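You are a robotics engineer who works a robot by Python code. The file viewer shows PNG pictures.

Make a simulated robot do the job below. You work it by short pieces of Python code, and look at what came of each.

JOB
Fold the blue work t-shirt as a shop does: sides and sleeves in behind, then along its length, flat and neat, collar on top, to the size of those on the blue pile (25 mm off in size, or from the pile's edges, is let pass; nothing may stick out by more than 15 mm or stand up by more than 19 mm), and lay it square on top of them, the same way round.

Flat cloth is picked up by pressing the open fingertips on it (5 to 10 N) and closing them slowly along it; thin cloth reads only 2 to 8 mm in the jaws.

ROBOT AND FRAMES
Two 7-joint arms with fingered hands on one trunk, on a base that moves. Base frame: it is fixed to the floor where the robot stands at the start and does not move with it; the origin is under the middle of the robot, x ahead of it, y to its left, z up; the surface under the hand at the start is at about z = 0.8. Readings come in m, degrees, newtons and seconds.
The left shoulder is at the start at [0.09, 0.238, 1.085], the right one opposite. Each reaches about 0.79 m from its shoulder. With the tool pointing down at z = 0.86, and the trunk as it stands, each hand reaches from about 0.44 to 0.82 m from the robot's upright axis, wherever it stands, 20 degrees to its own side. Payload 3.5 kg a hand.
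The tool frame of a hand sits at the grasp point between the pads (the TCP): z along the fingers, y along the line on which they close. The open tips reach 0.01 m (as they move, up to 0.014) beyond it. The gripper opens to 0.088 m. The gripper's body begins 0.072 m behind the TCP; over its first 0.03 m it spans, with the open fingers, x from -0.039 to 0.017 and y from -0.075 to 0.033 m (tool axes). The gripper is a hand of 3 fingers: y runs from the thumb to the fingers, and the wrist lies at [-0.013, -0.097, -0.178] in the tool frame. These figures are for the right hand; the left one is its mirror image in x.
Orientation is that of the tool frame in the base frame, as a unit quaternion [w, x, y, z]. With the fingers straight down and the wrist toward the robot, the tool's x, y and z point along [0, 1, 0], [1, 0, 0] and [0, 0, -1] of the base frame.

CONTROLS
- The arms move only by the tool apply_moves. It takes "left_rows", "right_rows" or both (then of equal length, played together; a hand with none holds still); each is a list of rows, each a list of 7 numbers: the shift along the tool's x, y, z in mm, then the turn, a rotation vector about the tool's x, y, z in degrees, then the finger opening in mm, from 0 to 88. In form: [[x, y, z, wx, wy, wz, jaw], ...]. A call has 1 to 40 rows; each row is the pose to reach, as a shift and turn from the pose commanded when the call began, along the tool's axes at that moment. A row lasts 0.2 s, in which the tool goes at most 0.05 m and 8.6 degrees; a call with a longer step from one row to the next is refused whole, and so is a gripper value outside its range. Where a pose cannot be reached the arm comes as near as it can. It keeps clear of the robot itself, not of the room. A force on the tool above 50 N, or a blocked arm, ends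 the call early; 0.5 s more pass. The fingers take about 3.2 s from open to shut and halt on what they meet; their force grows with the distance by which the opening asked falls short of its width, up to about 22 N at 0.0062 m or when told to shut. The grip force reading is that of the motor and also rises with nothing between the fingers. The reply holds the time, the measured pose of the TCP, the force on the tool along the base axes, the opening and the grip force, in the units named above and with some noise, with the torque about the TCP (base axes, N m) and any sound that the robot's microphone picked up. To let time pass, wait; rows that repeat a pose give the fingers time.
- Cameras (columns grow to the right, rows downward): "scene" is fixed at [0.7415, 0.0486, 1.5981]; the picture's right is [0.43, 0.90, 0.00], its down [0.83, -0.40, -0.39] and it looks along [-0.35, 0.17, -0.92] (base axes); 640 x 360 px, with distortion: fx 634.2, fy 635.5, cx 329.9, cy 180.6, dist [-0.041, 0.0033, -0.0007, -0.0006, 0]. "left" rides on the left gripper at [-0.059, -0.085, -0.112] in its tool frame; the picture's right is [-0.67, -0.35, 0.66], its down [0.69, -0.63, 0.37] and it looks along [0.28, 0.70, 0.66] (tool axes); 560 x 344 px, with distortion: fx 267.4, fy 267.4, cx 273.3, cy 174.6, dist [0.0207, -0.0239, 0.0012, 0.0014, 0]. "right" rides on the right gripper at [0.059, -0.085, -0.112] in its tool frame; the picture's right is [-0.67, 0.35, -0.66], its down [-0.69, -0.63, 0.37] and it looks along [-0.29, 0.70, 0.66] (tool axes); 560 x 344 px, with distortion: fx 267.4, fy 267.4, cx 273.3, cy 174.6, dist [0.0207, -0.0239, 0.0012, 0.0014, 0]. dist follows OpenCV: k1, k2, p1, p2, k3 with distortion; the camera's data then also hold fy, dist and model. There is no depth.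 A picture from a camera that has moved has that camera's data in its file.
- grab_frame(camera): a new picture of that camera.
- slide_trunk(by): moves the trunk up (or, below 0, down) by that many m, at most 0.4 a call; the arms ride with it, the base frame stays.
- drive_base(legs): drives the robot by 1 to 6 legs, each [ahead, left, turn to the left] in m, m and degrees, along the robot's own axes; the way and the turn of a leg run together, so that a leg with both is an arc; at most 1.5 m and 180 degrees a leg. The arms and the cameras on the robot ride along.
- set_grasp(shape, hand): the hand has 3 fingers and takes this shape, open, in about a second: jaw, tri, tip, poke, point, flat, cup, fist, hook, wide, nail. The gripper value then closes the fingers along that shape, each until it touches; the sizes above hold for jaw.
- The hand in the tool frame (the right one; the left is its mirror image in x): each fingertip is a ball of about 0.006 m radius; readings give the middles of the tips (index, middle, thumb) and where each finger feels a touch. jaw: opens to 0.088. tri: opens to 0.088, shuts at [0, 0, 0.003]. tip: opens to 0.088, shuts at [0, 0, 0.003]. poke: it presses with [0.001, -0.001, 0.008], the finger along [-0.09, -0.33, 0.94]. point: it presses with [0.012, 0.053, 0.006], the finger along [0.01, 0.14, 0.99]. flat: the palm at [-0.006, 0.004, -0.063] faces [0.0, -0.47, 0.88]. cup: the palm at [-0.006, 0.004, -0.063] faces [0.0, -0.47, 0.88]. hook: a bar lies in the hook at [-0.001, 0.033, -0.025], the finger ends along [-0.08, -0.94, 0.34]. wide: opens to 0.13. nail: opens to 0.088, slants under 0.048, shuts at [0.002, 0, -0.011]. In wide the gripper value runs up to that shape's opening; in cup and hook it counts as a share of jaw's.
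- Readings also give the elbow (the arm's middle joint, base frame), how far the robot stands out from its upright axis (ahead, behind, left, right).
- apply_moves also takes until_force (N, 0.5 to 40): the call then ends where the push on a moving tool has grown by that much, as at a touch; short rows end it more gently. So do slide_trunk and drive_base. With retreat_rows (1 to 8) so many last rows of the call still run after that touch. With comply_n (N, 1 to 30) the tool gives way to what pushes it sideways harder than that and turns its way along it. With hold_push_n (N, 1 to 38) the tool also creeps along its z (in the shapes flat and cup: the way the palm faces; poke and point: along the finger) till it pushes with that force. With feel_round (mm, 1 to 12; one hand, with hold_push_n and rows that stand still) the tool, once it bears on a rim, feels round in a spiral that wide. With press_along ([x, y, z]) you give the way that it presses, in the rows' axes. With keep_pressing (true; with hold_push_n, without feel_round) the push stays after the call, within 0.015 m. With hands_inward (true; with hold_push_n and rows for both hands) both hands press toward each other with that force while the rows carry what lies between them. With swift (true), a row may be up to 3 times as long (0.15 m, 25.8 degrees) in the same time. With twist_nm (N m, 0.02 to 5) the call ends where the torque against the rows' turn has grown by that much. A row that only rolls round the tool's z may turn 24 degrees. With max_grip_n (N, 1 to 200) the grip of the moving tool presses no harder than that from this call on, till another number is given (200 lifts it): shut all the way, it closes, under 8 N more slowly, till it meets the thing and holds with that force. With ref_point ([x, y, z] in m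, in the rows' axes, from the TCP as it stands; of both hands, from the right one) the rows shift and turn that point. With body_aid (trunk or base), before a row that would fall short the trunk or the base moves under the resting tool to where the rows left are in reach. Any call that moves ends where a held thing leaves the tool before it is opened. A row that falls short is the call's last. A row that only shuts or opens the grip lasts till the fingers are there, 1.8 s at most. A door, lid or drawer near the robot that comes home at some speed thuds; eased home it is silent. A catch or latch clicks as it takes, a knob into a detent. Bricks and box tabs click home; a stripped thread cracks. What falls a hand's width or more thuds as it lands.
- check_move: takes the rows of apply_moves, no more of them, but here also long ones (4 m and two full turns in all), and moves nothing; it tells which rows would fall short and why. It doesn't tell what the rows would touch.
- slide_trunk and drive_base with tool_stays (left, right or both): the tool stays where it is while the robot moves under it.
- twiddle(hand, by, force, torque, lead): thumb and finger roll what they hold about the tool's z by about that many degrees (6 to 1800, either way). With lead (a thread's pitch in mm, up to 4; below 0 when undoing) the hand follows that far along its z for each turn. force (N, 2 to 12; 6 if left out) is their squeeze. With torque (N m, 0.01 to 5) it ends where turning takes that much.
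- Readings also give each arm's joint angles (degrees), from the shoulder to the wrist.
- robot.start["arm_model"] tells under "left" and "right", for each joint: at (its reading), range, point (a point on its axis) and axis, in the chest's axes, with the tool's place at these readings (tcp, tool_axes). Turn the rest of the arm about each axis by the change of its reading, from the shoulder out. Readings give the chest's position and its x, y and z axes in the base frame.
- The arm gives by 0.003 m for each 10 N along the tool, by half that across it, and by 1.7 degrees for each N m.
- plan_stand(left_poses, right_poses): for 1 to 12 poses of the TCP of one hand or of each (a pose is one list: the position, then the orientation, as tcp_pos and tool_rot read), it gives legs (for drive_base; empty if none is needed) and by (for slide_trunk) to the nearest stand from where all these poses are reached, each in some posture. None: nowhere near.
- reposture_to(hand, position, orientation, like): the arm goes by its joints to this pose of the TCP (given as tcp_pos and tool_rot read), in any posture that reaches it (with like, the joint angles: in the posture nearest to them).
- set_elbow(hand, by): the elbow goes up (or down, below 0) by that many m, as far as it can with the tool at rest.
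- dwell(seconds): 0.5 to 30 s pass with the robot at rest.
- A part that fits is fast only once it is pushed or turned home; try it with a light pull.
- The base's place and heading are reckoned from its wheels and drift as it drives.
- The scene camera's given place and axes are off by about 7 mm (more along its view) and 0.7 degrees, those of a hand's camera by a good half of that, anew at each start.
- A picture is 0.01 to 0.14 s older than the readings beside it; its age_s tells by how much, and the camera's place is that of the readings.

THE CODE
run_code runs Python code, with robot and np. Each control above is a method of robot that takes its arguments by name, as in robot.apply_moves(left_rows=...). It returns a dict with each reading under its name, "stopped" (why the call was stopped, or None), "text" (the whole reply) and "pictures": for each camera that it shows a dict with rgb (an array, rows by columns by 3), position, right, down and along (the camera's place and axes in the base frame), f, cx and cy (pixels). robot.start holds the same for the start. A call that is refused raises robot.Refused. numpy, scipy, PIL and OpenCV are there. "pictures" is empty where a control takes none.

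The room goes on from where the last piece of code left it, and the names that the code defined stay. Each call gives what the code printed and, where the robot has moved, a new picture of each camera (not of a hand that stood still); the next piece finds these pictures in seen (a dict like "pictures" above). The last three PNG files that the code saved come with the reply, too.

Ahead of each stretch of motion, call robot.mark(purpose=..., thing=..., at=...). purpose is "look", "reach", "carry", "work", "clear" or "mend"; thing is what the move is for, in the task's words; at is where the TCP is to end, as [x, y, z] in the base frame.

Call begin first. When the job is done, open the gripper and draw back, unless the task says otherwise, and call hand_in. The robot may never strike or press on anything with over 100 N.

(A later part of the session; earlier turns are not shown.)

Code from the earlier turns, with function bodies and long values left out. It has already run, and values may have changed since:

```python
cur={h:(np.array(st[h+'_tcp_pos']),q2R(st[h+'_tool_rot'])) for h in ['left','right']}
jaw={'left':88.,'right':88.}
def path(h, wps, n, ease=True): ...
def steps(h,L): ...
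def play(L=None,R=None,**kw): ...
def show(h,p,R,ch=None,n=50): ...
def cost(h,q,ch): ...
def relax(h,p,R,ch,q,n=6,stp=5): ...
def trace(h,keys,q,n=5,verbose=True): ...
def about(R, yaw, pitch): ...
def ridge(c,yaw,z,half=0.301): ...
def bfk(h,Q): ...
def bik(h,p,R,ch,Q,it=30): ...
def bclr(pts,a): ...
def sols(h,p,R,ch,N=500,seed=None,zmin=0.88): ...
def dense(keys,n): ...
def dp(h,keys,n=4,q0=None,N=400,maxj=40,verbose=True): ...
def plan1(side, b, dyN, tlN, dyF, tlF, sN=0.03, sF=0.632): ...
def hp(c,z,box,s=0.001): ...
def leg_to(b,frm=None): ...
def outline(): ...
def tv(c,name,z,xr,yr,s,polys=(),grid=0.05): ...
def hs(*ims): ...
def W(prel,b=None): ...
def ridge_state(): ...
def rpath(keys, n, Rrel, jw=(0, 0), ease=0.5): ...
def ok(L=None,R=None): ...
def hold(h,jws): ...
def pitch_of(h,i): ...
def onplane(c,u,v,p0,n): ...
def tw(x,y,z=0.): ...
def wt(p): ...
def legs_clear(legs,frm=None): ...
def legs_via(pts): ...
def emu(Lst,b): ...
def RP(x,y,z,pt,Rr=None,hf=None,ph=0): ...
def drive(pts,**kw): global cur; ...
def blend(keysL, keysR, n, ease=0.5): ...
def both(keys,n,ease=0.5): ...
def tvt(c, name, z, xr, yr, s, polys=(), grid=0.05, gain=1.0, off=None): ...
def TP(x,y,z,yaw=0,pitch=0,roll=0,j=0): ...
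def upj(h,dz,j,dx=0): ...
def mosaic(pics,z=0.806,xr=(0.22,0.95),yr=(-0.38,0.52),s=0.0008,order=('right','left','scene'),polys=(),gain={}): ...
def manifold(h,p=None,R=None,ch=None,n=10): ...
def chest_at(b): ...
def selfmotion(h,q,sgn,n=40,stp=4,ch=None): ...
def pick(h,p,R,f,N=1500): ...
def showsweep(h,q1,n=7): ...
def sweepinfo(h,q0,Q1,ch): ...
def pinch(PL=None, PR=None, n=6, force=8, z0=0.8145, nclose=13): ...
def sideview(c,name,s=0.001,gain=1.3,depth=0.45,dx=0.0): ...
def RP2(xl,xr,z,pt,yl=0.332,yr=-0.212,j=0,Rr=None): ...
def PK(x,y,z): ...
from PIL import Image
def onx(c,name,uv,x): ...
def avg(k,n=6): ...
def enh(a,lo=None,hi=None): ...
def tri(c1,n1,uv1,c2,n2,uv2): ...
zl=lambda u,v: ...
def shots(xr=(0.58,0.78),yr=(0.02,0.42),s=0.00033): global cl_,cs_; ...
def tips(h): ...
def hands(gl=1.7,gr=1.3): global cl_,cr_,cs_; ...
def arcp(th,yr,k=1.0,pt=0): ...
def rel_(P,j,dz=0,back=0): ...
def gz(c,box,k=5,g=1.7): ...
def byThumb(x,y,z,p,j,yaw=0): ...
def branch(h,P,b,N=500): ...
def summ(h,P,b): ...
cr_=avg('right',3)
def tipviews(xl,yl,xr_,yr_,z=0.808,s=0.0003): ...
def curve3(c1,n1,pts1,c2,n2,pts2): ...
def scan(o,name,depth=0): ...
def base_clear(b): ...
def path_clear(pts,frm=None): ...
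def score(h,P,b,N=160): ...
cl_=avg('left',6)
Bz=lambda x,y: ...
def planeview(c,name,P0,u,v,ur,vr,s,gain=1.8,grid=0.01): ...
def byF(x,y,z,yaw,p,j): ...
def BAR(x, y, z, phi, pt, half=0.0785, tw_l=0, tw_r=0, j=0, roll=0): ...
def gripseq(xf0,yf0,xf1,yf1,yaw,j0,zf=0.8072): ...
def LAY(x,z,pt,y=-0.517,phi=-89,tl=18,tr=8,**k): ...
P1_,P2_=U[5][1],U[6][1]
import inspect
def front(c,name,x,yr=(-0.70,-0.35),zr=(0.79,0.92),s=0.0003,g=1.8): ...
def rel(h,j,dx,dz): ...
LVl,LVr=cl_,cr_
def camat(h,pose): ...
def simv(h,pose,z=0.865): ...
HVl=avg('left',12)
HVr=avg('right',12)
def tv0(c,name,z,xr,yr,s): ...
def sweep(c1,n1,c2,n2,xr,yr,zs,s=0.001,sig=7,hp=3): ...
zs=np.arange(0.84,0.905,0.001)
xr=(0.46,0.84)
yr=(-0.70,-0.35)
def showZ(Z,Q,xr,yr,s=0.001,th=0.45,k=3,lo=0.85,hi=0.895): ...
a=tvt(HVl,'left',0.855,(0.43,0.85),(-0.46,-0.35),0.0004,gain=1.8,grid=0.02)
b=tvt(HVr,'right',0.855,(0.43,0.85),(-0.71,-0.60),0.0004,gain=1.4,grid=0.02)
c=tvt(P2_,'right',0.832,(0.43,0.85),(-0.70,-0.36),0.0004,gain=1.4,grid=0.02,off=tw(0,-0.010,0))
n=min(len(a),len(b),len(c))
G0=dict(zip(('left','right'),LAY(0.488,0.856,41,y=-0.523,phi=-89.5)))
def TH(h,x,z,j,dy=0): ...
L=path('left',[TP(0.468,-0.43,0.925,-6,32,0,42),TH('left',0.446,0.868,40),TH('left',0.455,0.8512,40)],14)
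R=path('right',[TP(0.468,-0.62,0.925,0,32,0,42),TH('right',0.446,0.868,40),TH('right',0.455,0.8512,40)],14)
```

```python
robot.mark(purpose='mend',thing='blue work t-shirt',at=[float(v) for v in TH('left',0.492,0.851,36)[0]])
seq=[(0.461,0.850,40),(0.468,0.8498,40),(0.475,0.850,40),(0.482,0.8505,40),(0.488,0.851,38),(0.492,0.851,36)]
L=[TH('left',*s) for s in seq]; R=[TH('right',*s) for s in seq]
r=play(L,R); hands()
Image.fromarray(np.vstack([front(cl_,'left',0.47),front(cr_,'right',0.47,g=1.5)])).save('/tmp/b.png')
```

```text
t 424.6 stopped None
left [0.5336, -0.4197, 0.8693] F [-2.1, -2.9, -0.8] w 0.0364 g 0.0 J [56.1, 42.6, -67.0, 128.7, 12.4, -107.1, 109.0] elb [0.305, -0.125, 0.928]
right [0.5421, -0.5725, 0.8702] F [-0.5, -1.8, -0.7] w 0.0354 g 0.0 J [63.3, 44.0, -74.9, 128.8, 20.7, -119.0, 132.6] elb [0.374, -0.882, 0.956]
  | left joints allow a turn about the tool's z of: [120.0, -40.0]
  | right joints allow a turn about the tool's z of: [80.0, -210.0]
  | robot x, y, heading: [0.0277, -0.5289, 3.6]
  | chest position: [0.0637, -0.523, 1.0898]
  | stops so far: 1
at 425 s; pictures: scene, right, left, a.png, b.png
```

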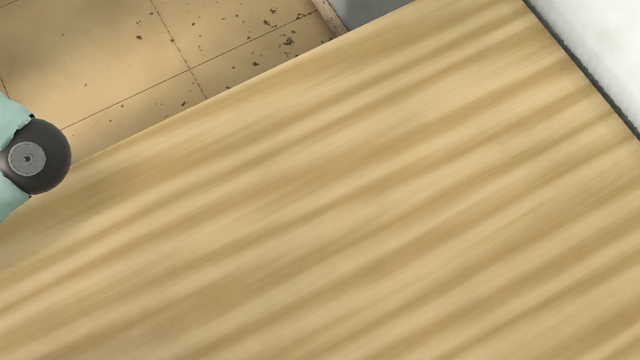

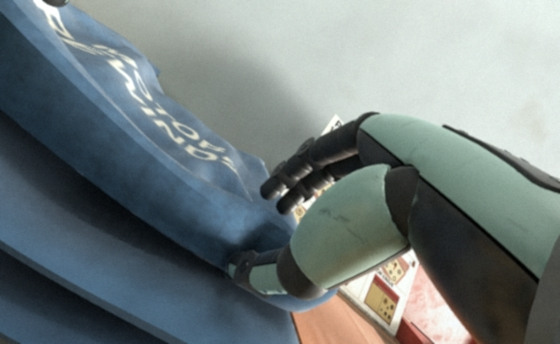

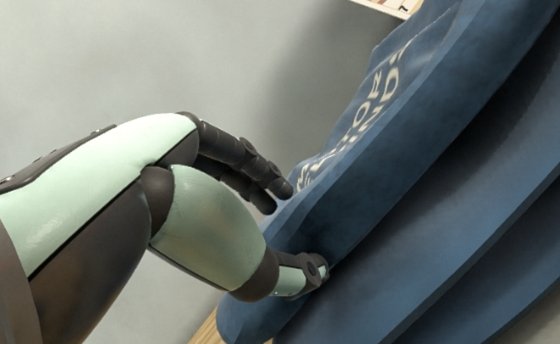

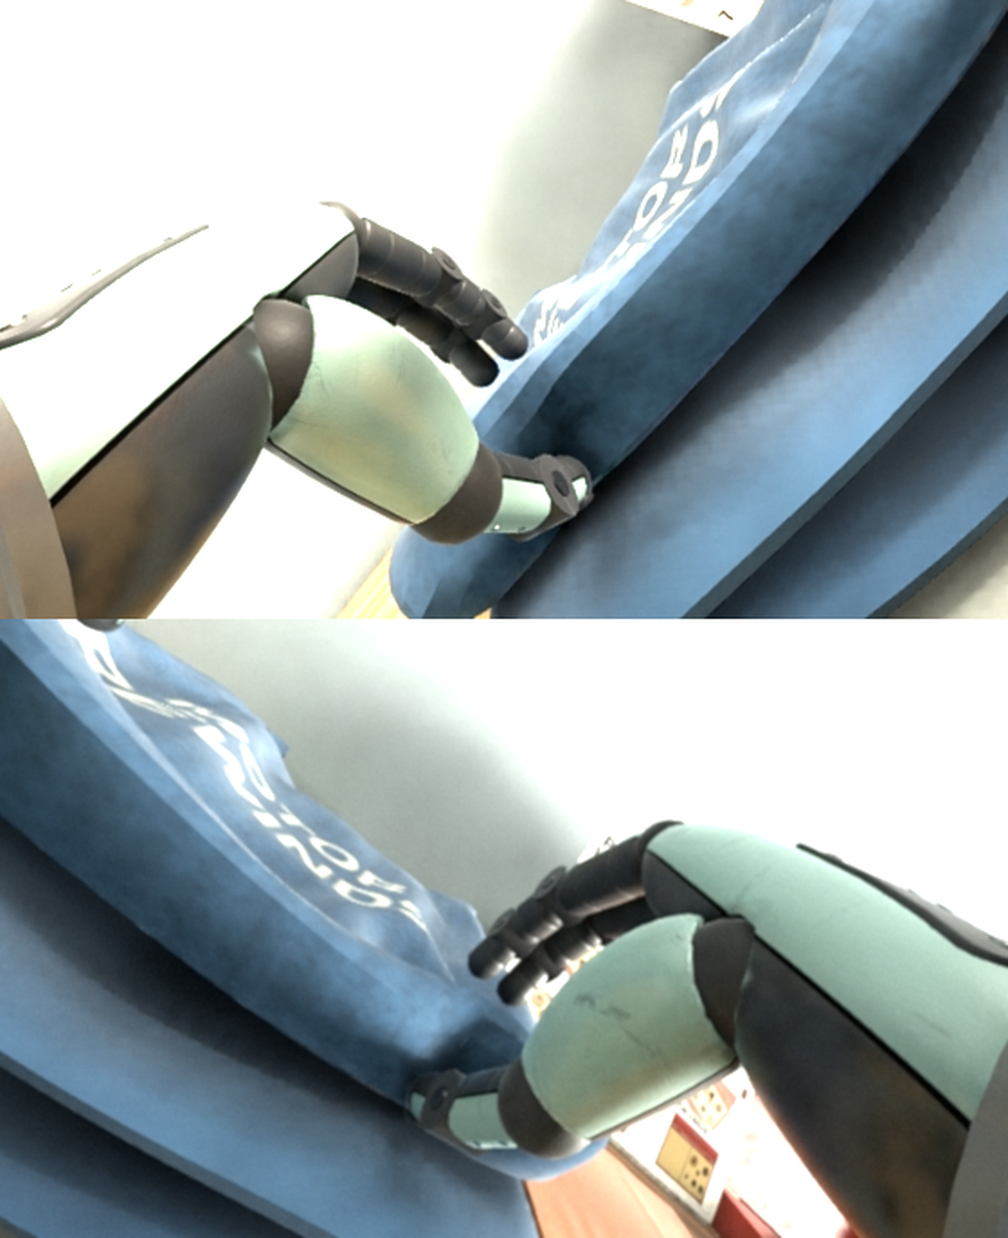

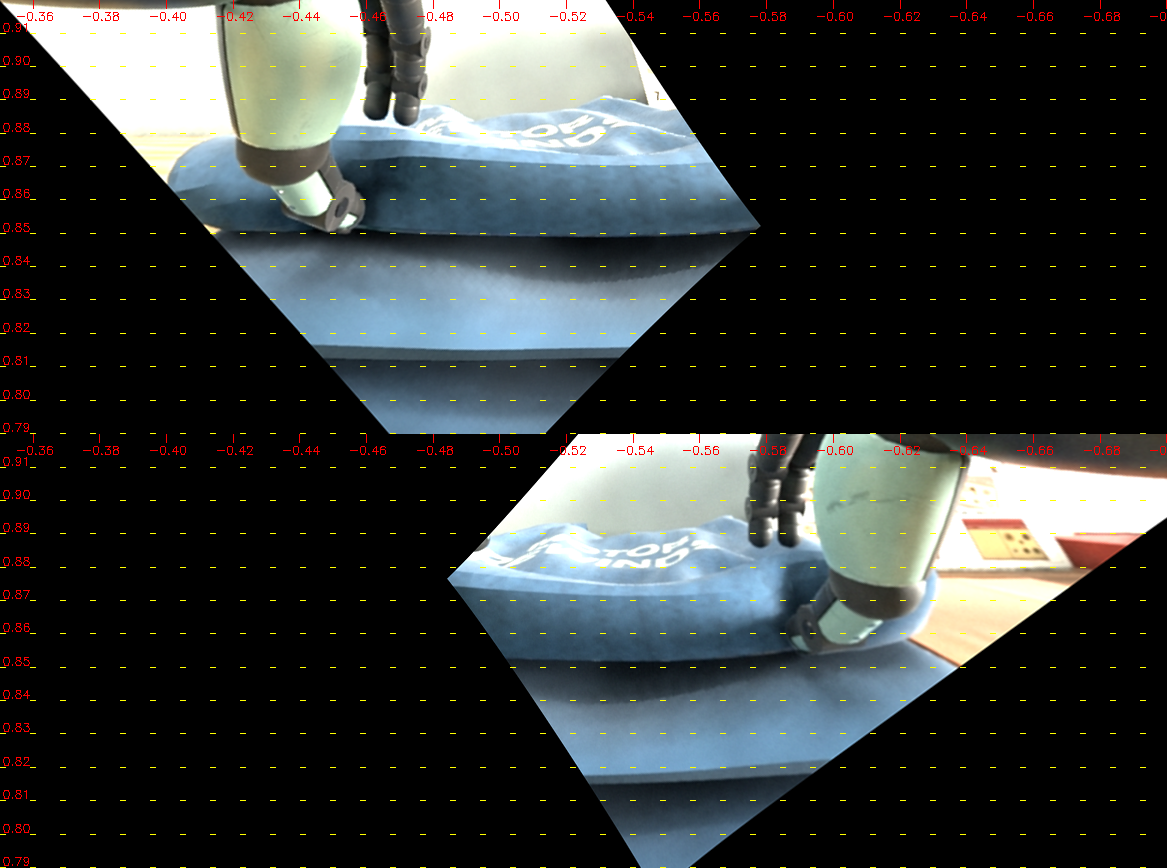

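```python
seq=[(0.492,0.851,j) for j in (31,25,20,14,9,4)]
L=[TH('left',*s) for s in seq]; R=[TH('right',*s) for s in seq]
L+=[(L[-1][0],L[-1][1],0)]*2; R+=[(R[-1][0],R[-1][1],0)]*2
r=play(L,R); hands()
Image.fromarray(np.vstack([front(cl_,'left',0.47),front(cr_,'right',0.47,g=1.5)])).save('/tmp/b.png')
print(r['left_fingertips'],r['right_fingertips'],wt(cur['left'][0]),wt(cur['right'][0]))
```

```text
t 427.1 stopped None
left [0.5213, -0.4166, 0.8592] F [-1.6, -0.2, 5.8] w 0.0065 g 21.6 J [53.9, 42.8, -68.2, 129.8, 9.8, -107.6, 109.7] elb [0.296, -0.121, 0.92]
right [0.5295, -0.5721, 0.8599] F [-0.9, -0.2, 0.9] w 0.0027 g 21.4 J [61.0, 43.0, -75.8, 129.4, 18.5, -120.5, 133.2] elb [0.367, -0.882, 0.943]
  | left joints allow a turn about the tool's z of: [120.0, -50.0]
  | right joints allow a turn about the tool's z of: [80.0, -210.0]
  | robot x, y, heading: [0.0277, -0.5289, 3.6]
  | chest position: [0.0632, -0.5228, 1.0898]
  | stops so far: 1
[[-0.0058, 0.0092, 0.0033], [0.0088, 0.0078, 0.0038], [-0.0026, -0.0069, 0.0007]] [[0.0044, 0.0064, 0.0034], [-0.0078, 0.0076, 0.0031], [0.0, -0.0095, 0.0017]] [ 0.49637851 -0.44552964  0.85873219] [ 0.49644613 -0.60085214  0.85883628]
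at 427 s; pictures: scene, right, left, a.png, b.png
```

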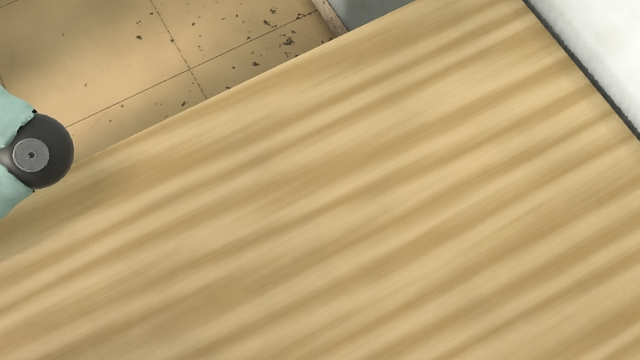

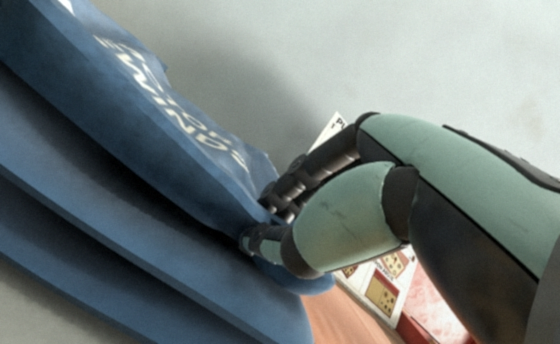

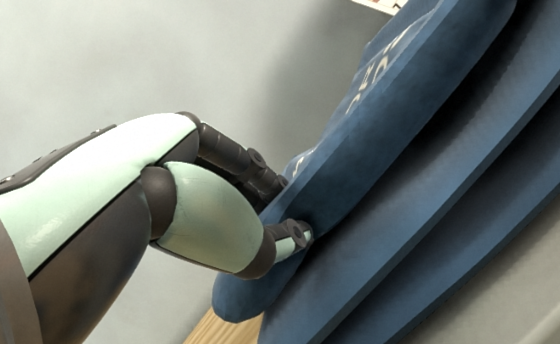

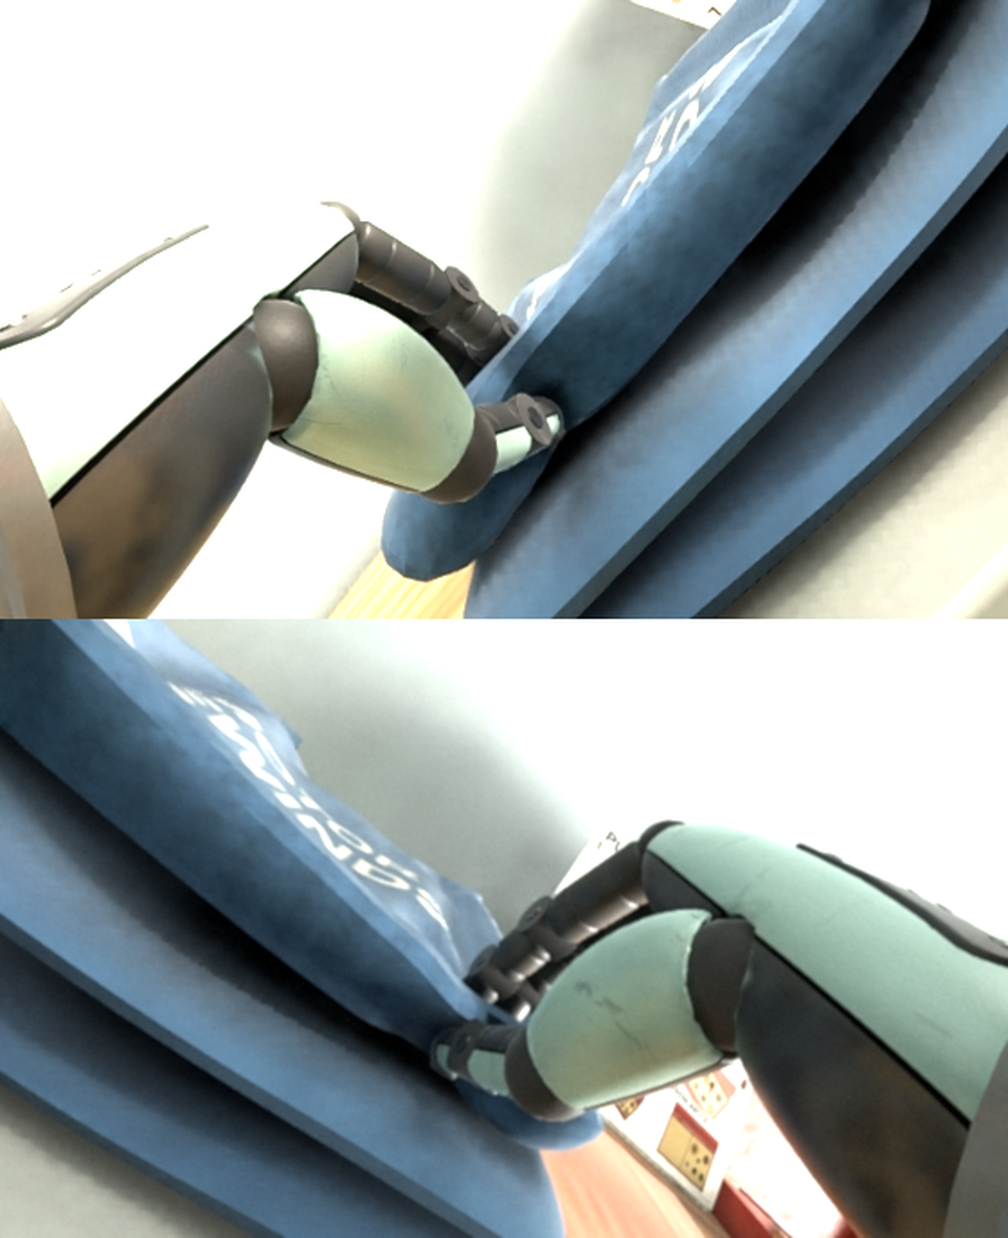

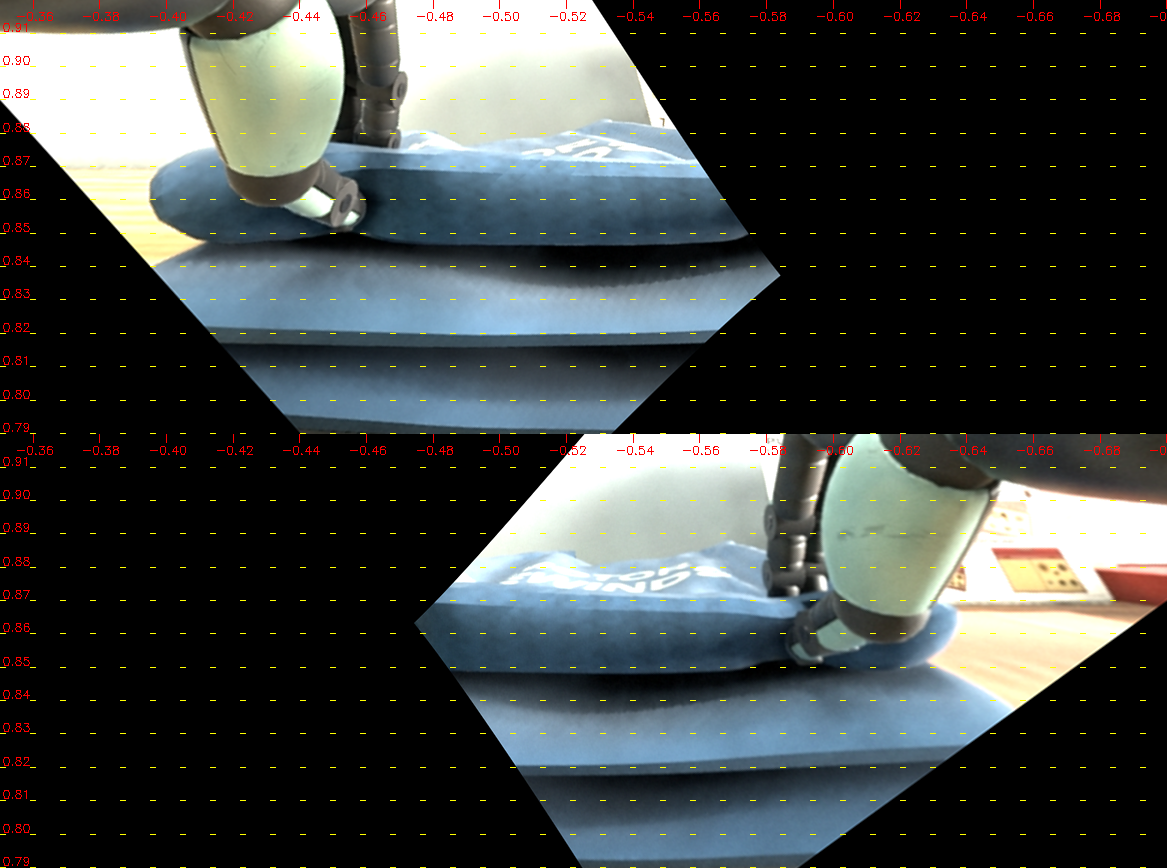

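```python
robot.mark(purpose='mend',thing='blue work t-shirt',at=[float(v) for v in cur['left'][0]+tw(-0.012,0,0.002)])
def sh(h,d): return (cur[h][0]+tw(*d),cur[h][1],jaw[h])
ds=[(-0.002,0,0.0015),(-0.006,0,0.002),(-0.010,0,0.002),(-0.012,0,0.001)]
r=play([sh('left',d) for d in ds],[sh('right',d) for d in ds])
if not r['stopped']:
    cur0=dict(cur)
    seq=[(6,0.0,0.001),(11,0,0.001),(17,0,0.001),(22,0,0.001),(28,0,0.001),(33,-0.001,0.001),(39,-0.002,0.0),(44,-0.005,0.0),(48,-0.012,-0.001),(50,-0.021,-0.002),(50,-0.032,-0.003),(50,-0.043,-0.003),(50,-0.052,-0.002)]
    L=[rel('left',*s) for s in seq]; R=[rel('right',*s) for s in seq]
    robot.mark(purpose='clear',thing='blue work t-shirt',at=[float(v) for v in L[-1][0]])
    o=ok(L,R); print(o)
    if o=='OK': r=play(L,R)
hands()
Image.fromarray(np.vstack([front(cl_,'left',0.457),front(cr_,'right',0.457,g=1.5)])).save('/tmp/b.png')
```

```text
t 428.4 stopped None
left [0.5097, -0.418, 0.8601] F [1.3, 0.5, 1.7] w 0.0065 g 22.5 J [53.0, 42.4, -68.8, 131.8, 9.9, -110.2, 110.3] elb [0.292, -0.122, 0.916]
right [0.5182, -0.573, 0.8602] F [0.8, -0.8, -1.8] w 0.0014 g 21.7 J [59.2, 42.4, -75.5, 131.2, 18.0, -122.9, 133.0] elb [0.362, -0.882, 0.936]
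  | left joints allow a turn about the tool's z of: [120.0, -50.0]
  | right joints allow a turn about the tool's z of: [80.0, -210.0]
  | robot x, y, heading: [0.0278, -0.5289, 3.6]
  | chest position: [0.0637, -0.5229, 1.0902]
  | stops so far: 1
OK
t 431.5 stopped None
left [0.4768, -0.4231, 0.8739] F [-1.7, 1.3, 1.1] w 0.0483 g 0.0 J [49.7, 39.8, -67.8, 138.0, 11.1, -118.5, 109.1] elb [0.282, -0.13, 0.898]
right [0.4852, -0.5756, 0.8748] F [0.0, -1.1, -0.8] w 0.0479 g 0.1 J [55.8, 40.7, -74.0, 137.9, 20.3, -132.1, 133.3] elb [0.351, -0.88, 0.919]
  | left joints allow a turn about the tool's z of: [130.0, -40.0]
  | right joints allow a turn about the tool's z of: [70.0, -140.0]
  | robot x, y, heading: [0.0278, -0.5289, 3.6]
  | chest position: [0.0636, -0.5229, 1.0897]
  | stops so far: 1
at 432 s; pictures: scene, right, left, a.png, b.png
```

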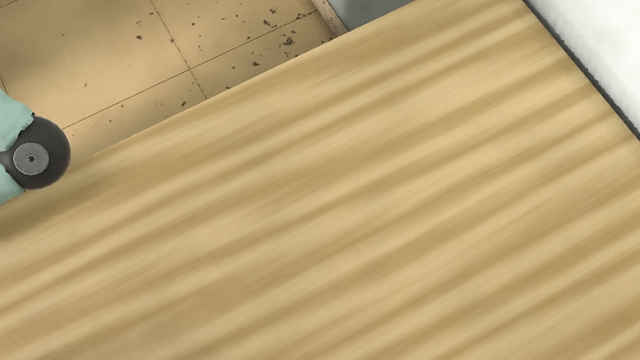

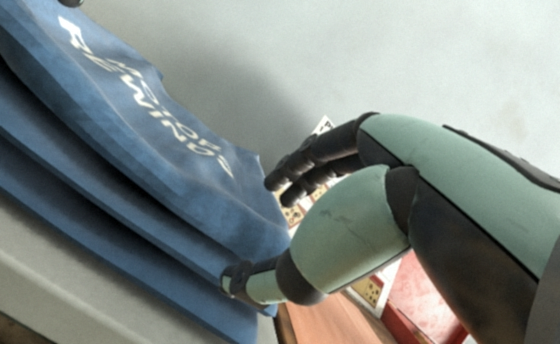

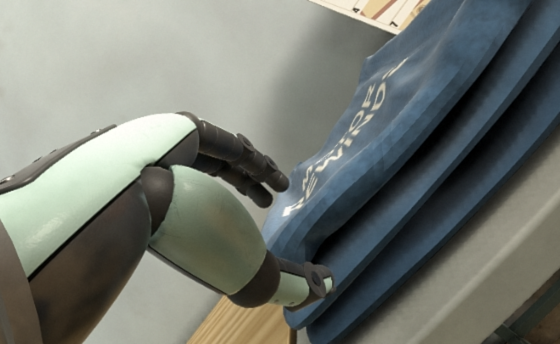

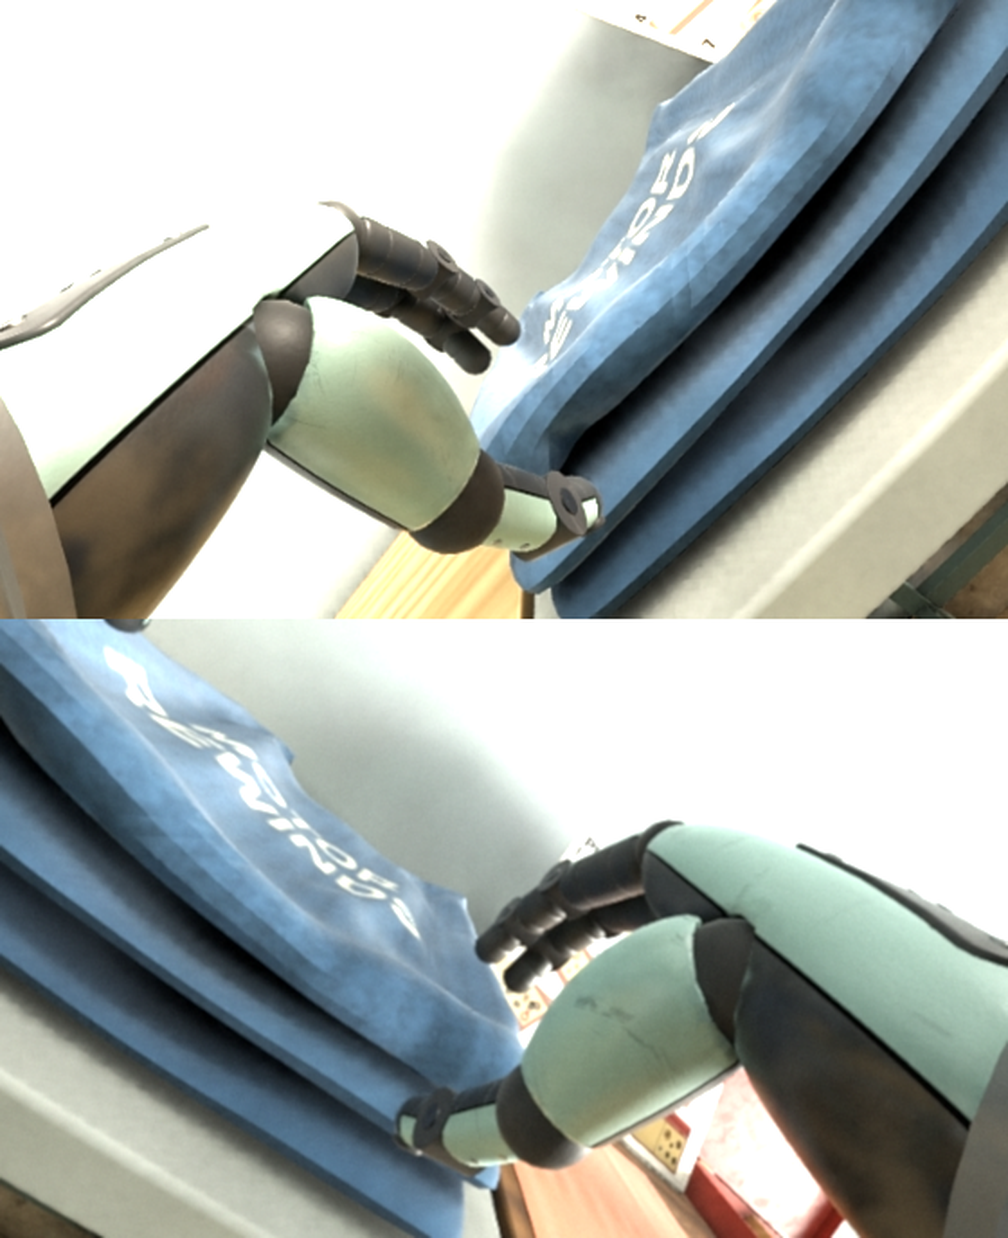

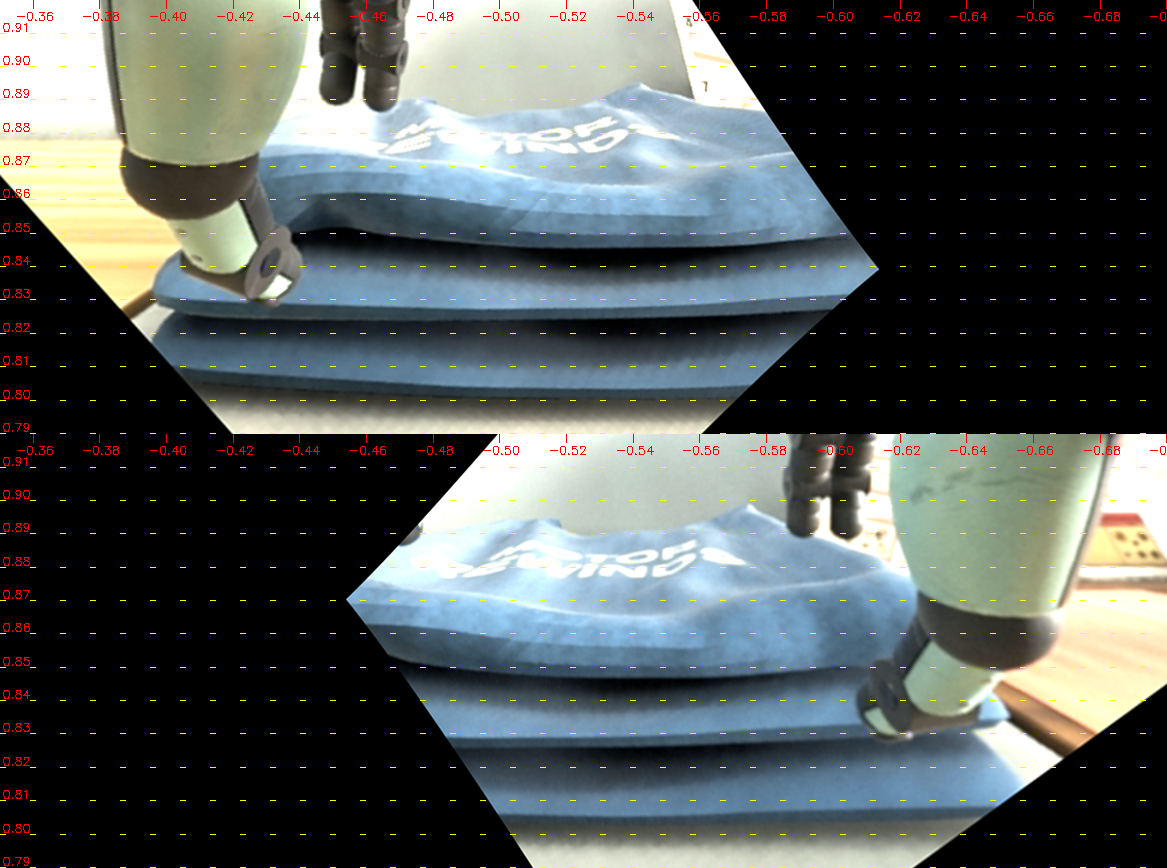

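```python
LVl2,LVr2=cl_,cr_
A=TP(0.545,-0.35,1.05,-17,-4,0,50);B=TP(0.545,-0.70,1.05,17,-4,0,50)
robot.mark(purpose='look',thing='blue work t-shirt',at=[float(v) for v in A[0]])
L=path('left',[TP(0.46,-0.435,0.92,-6,30,0,50),A],12); R=path('right',[TP(0.46,-0.615,0.92,0,30,0,50),B],12); o=ok(L,R); print(o)
if o=='OK': r=play(L,R)
HVl2=avg('left',10); HVr2=avg('right',10); cl_,cr_=HVl2,HVr2
PILE=[(0.456,-0.390),(0.451,-0.52),(0.465,-0.663),(0.792,-0.660),(0.810,-0.592),(0.806,-0.447),(0.783,-0.387)]
a=tvt(cl_,'left',0.86,(0.42,0.86),(-0.72,-0.33),0.0006,polys=[PILE],gain=1.6,grid=0.02)
b=tvt(cr_,'right',0.86,(0.42,0.86),(-0.72,-0.33),0.0006,polys=[PILE],gain=1.3,grid=0.02)
Image.fromarray(np.hstack([a,b])).save('/tmp/b.png')
S=sweep(HVl2,'left',HVr2,'right',xr,yr,zs,hp=4); Z2=zs[S.argmax(0)]; Q2=S.max(0); Image.fromarray(showZ(Z2,Q2,xr,yr)).save('/tmp/c.png')
```

```text
OK
t 434.4 stopped None
left [0.5646, -0.3195, 1.0501] F [0.3, 0.2, 1.9] w 0.0486 g 0.0 J [77.5, 51.6, -23.7, 105.7, 112.4, -130.9, 83.9] elb [0.348, -0.106, 1.058]
right [0.5847, -0.669, 1.0505] F [0.0, -0.1, -0.1] w 0.0479 g 0.1 J [78.0, 54.9, -25.6, 106.2, 112.7, -127.1, 82.7] elb [0.393, -0.913, 1.067]
  | left joints allow a turn about the tool's z of: [90.0, -100.0]
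  | right joints allow a turn about the tool's z of: [100.0, -90.0]
  | robot x, y, heading: [0.0277, -0.5289, 3.6]
  | chest position: [0.065, -0.5231, 1.0893]
  | stops so far: 1
at 434 s; pictures: scene, right, left, b.png, c.png
```

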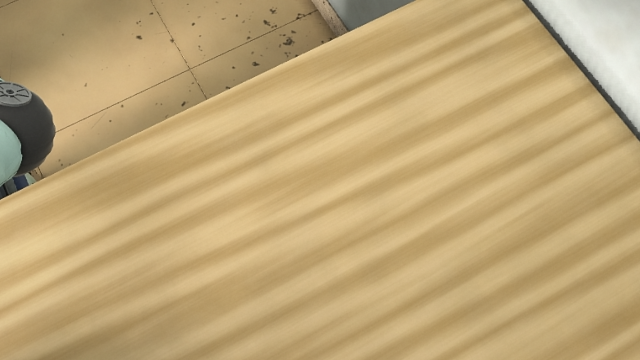

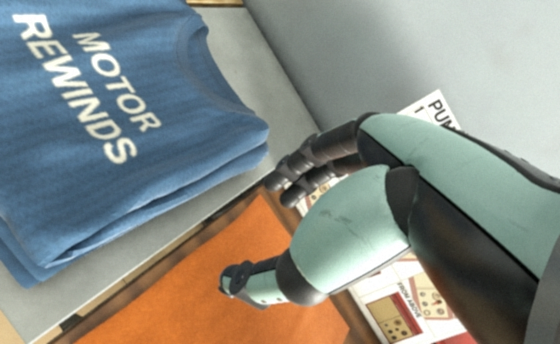

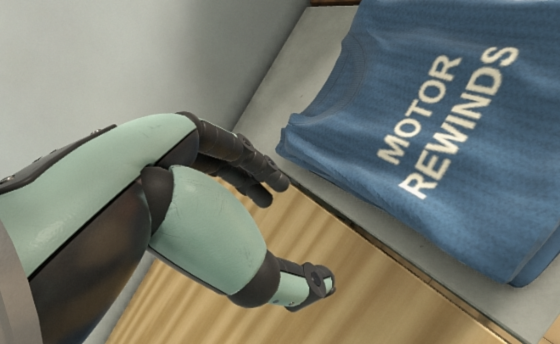

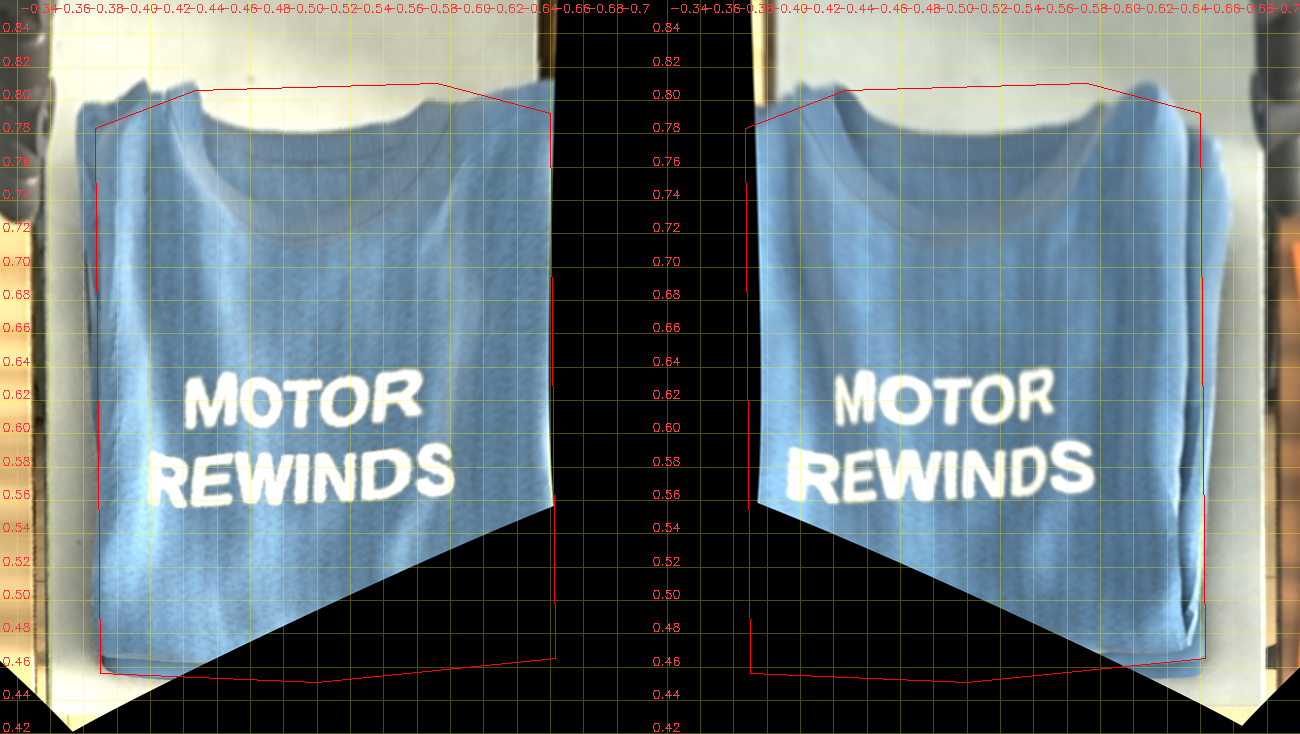

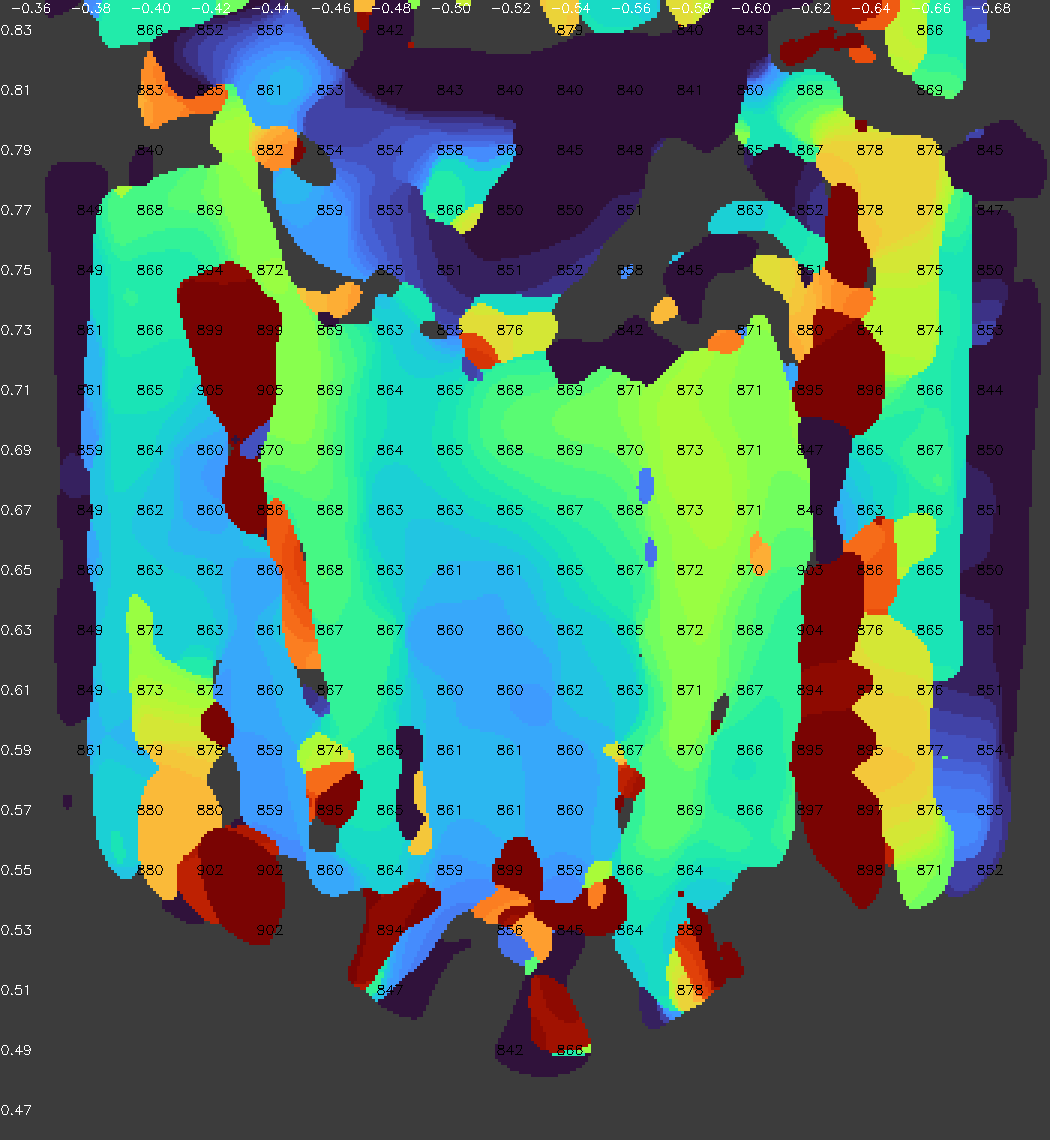

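```python
for yaw in (-15,-25,-35):
    for pt in (0,10,20):
        A=TP(0.745,-0.595,0.90,yaw,pt,0,0); A2=TP(0.745,-0.595,0.858,yaw,pt,0,0); A3=TP(0.745,-0.578,0.858,yaw,pt,0,0)
        L=path('left',[TP(0.68,-0.52,0.97,yaw,pt,0,10),A,A2,A3],16); print(yaw,pt,ok(L,None))
for yaw in (45,60,75,90):
    for pt in (30,42):
        B=byThumb(0.745,-0.69,0.87,pt,36,yaw); B2=byThumb(0.745,-0.63,0.868,pt,36,yaw)
        R=path('right',[byThumb(0.70,-0.72,0.95,pt*0.7,36,yaw*0.8),B,B2],20); print('R',yaw,pt,ok(None,R))
print(tri(HVr,'right',(413,100),LVr,'right',(325,113)))
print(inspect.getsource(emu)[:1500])
```

```text
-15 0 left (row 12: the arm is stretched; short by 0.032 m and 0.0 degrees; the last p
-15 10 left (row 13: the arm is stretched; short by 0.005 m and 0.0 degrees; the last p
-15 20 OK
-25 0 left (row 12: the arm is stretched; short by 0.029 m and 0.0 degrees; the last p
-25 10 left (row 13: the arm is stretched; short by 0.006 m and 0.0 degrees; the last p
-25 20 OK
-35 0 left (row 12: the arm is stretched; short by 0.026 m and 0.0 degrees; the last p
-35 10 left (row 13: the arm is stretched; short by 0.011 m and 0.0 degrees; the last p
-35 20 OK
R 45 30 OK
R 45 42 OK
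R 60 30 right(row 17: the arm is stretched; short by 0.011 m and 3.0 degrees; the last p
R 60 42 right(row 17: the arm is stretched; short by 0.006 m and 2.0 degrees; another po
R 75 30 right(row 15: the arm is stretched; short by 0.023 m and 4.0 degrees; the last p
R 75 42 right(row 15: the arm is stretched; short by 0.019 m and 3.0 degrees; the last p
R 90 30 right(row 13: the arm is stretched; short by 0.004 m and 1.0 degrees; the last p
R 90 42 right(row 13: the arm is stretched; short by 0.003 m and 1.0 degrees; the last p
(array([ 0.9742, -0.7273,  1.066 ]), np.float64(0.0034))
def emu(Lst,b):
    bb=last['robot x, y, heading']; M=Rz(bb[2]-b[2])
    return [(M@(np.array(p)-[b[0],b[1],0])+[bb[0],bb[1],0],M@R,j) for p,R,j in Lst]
at 434 s; pictures: scene
```

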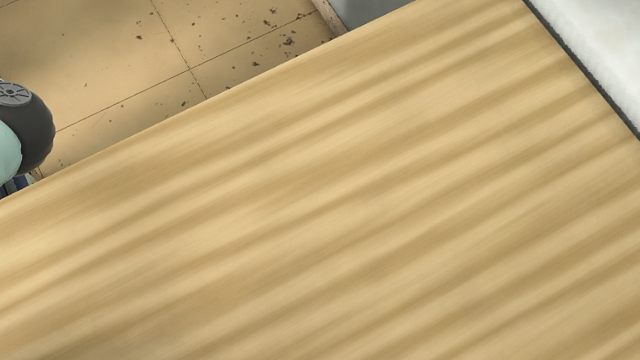

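```python
print(wt([0.0277,-0.5289,0]))
for dx in (0,0.03,0.05,0.08,0.11):
    print(dx,[round(float(base_clear((*tw(-0.0023+dx,-0.5296+dy,0)[:2],3.6+dh))),3) for dy,dh in ((0,0),(-0.03,0),(-0.06,0),(-0.03,-10),(-0.06,10))])
```

```text
[-0.00232937 -0.52961974  0.        ]
0 [0.059, 0.061, 0.075, 0.065, 0.099]
0.03 [0.029, 0.033, 0.054, 0.058, 0.07]
0.05 [0.009, 0.018, 0.047, 0.055, 0.05]
0.08 [-0.014, 0.016, 0.046, 0.05, 0.021]
0.11 [-0.014, 0.016, 0.046, 0.045, 0.011]
at 434 s; pictures: none, as the robot has not moved
```

```python
A=TP(0.742,-0.592,0.895,-25,22,0,0)
robot.mark(purpose='mend',thing='blue work t-shirt',at=[float(v) for v in TP(0.742,-0.592,0.866)[0]])
L=path('left',[TP(0.67,-0.50,0.965,-22,12,0,12),A],14); o=ok(L+[TP(0.742,-0.592,0.858,-25,22,0,0)],None); print(o,steps('left',L))
if o=='OK': r=play(L,None)
hands(1.6,1.3)
def rview(c=None,z=0.86,xr=(0.56,0.84),yr=(-0.70,-0.50),s=0.0004,g=1.4,name='right'): return tvt(c or cr_,name,z,xr,yr,s,polys=[PILE],gain=g,grid=0.02)
Image.fromarray(np.hstack([rview(),rview(cl_,name='left',g=1.7,z=0.87)])).save('/tmp/b.png')
```

```text
OK (np.float64(0.03094705241727313), np.float64(2.437029349336957))
t 438.3 stopped None
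left [0.7755, -0.5496, 0.8955] F [-0.6, 0.0, 0.7] w 0.0 g 3.3 J [82.3, 8.3, -35.4, 46.5, 39.7, -50.7, 36.0] elb [0.391, -0.322, 0.998]
right [0.5846, -0.6699, 1.0501] F [0.6, -1.3, -0.2] w 0.0479 g 0.1 J [78.0, 55.0, -25.7, 106.4, 112.6, -127.1, 82.9] elb [0.393, -0.913, 1.067]
  | left joints allow a turn about the tool's z of: [20.0, -50.0]
  | robot x, y, heading: [0.0277, -0.5289, 3.6]
  | chest position: [0.0653, -0.5239, 1.0891]
  | stops so far: 1
at 438 s; pictures: scene, left, a.png, b.png
```

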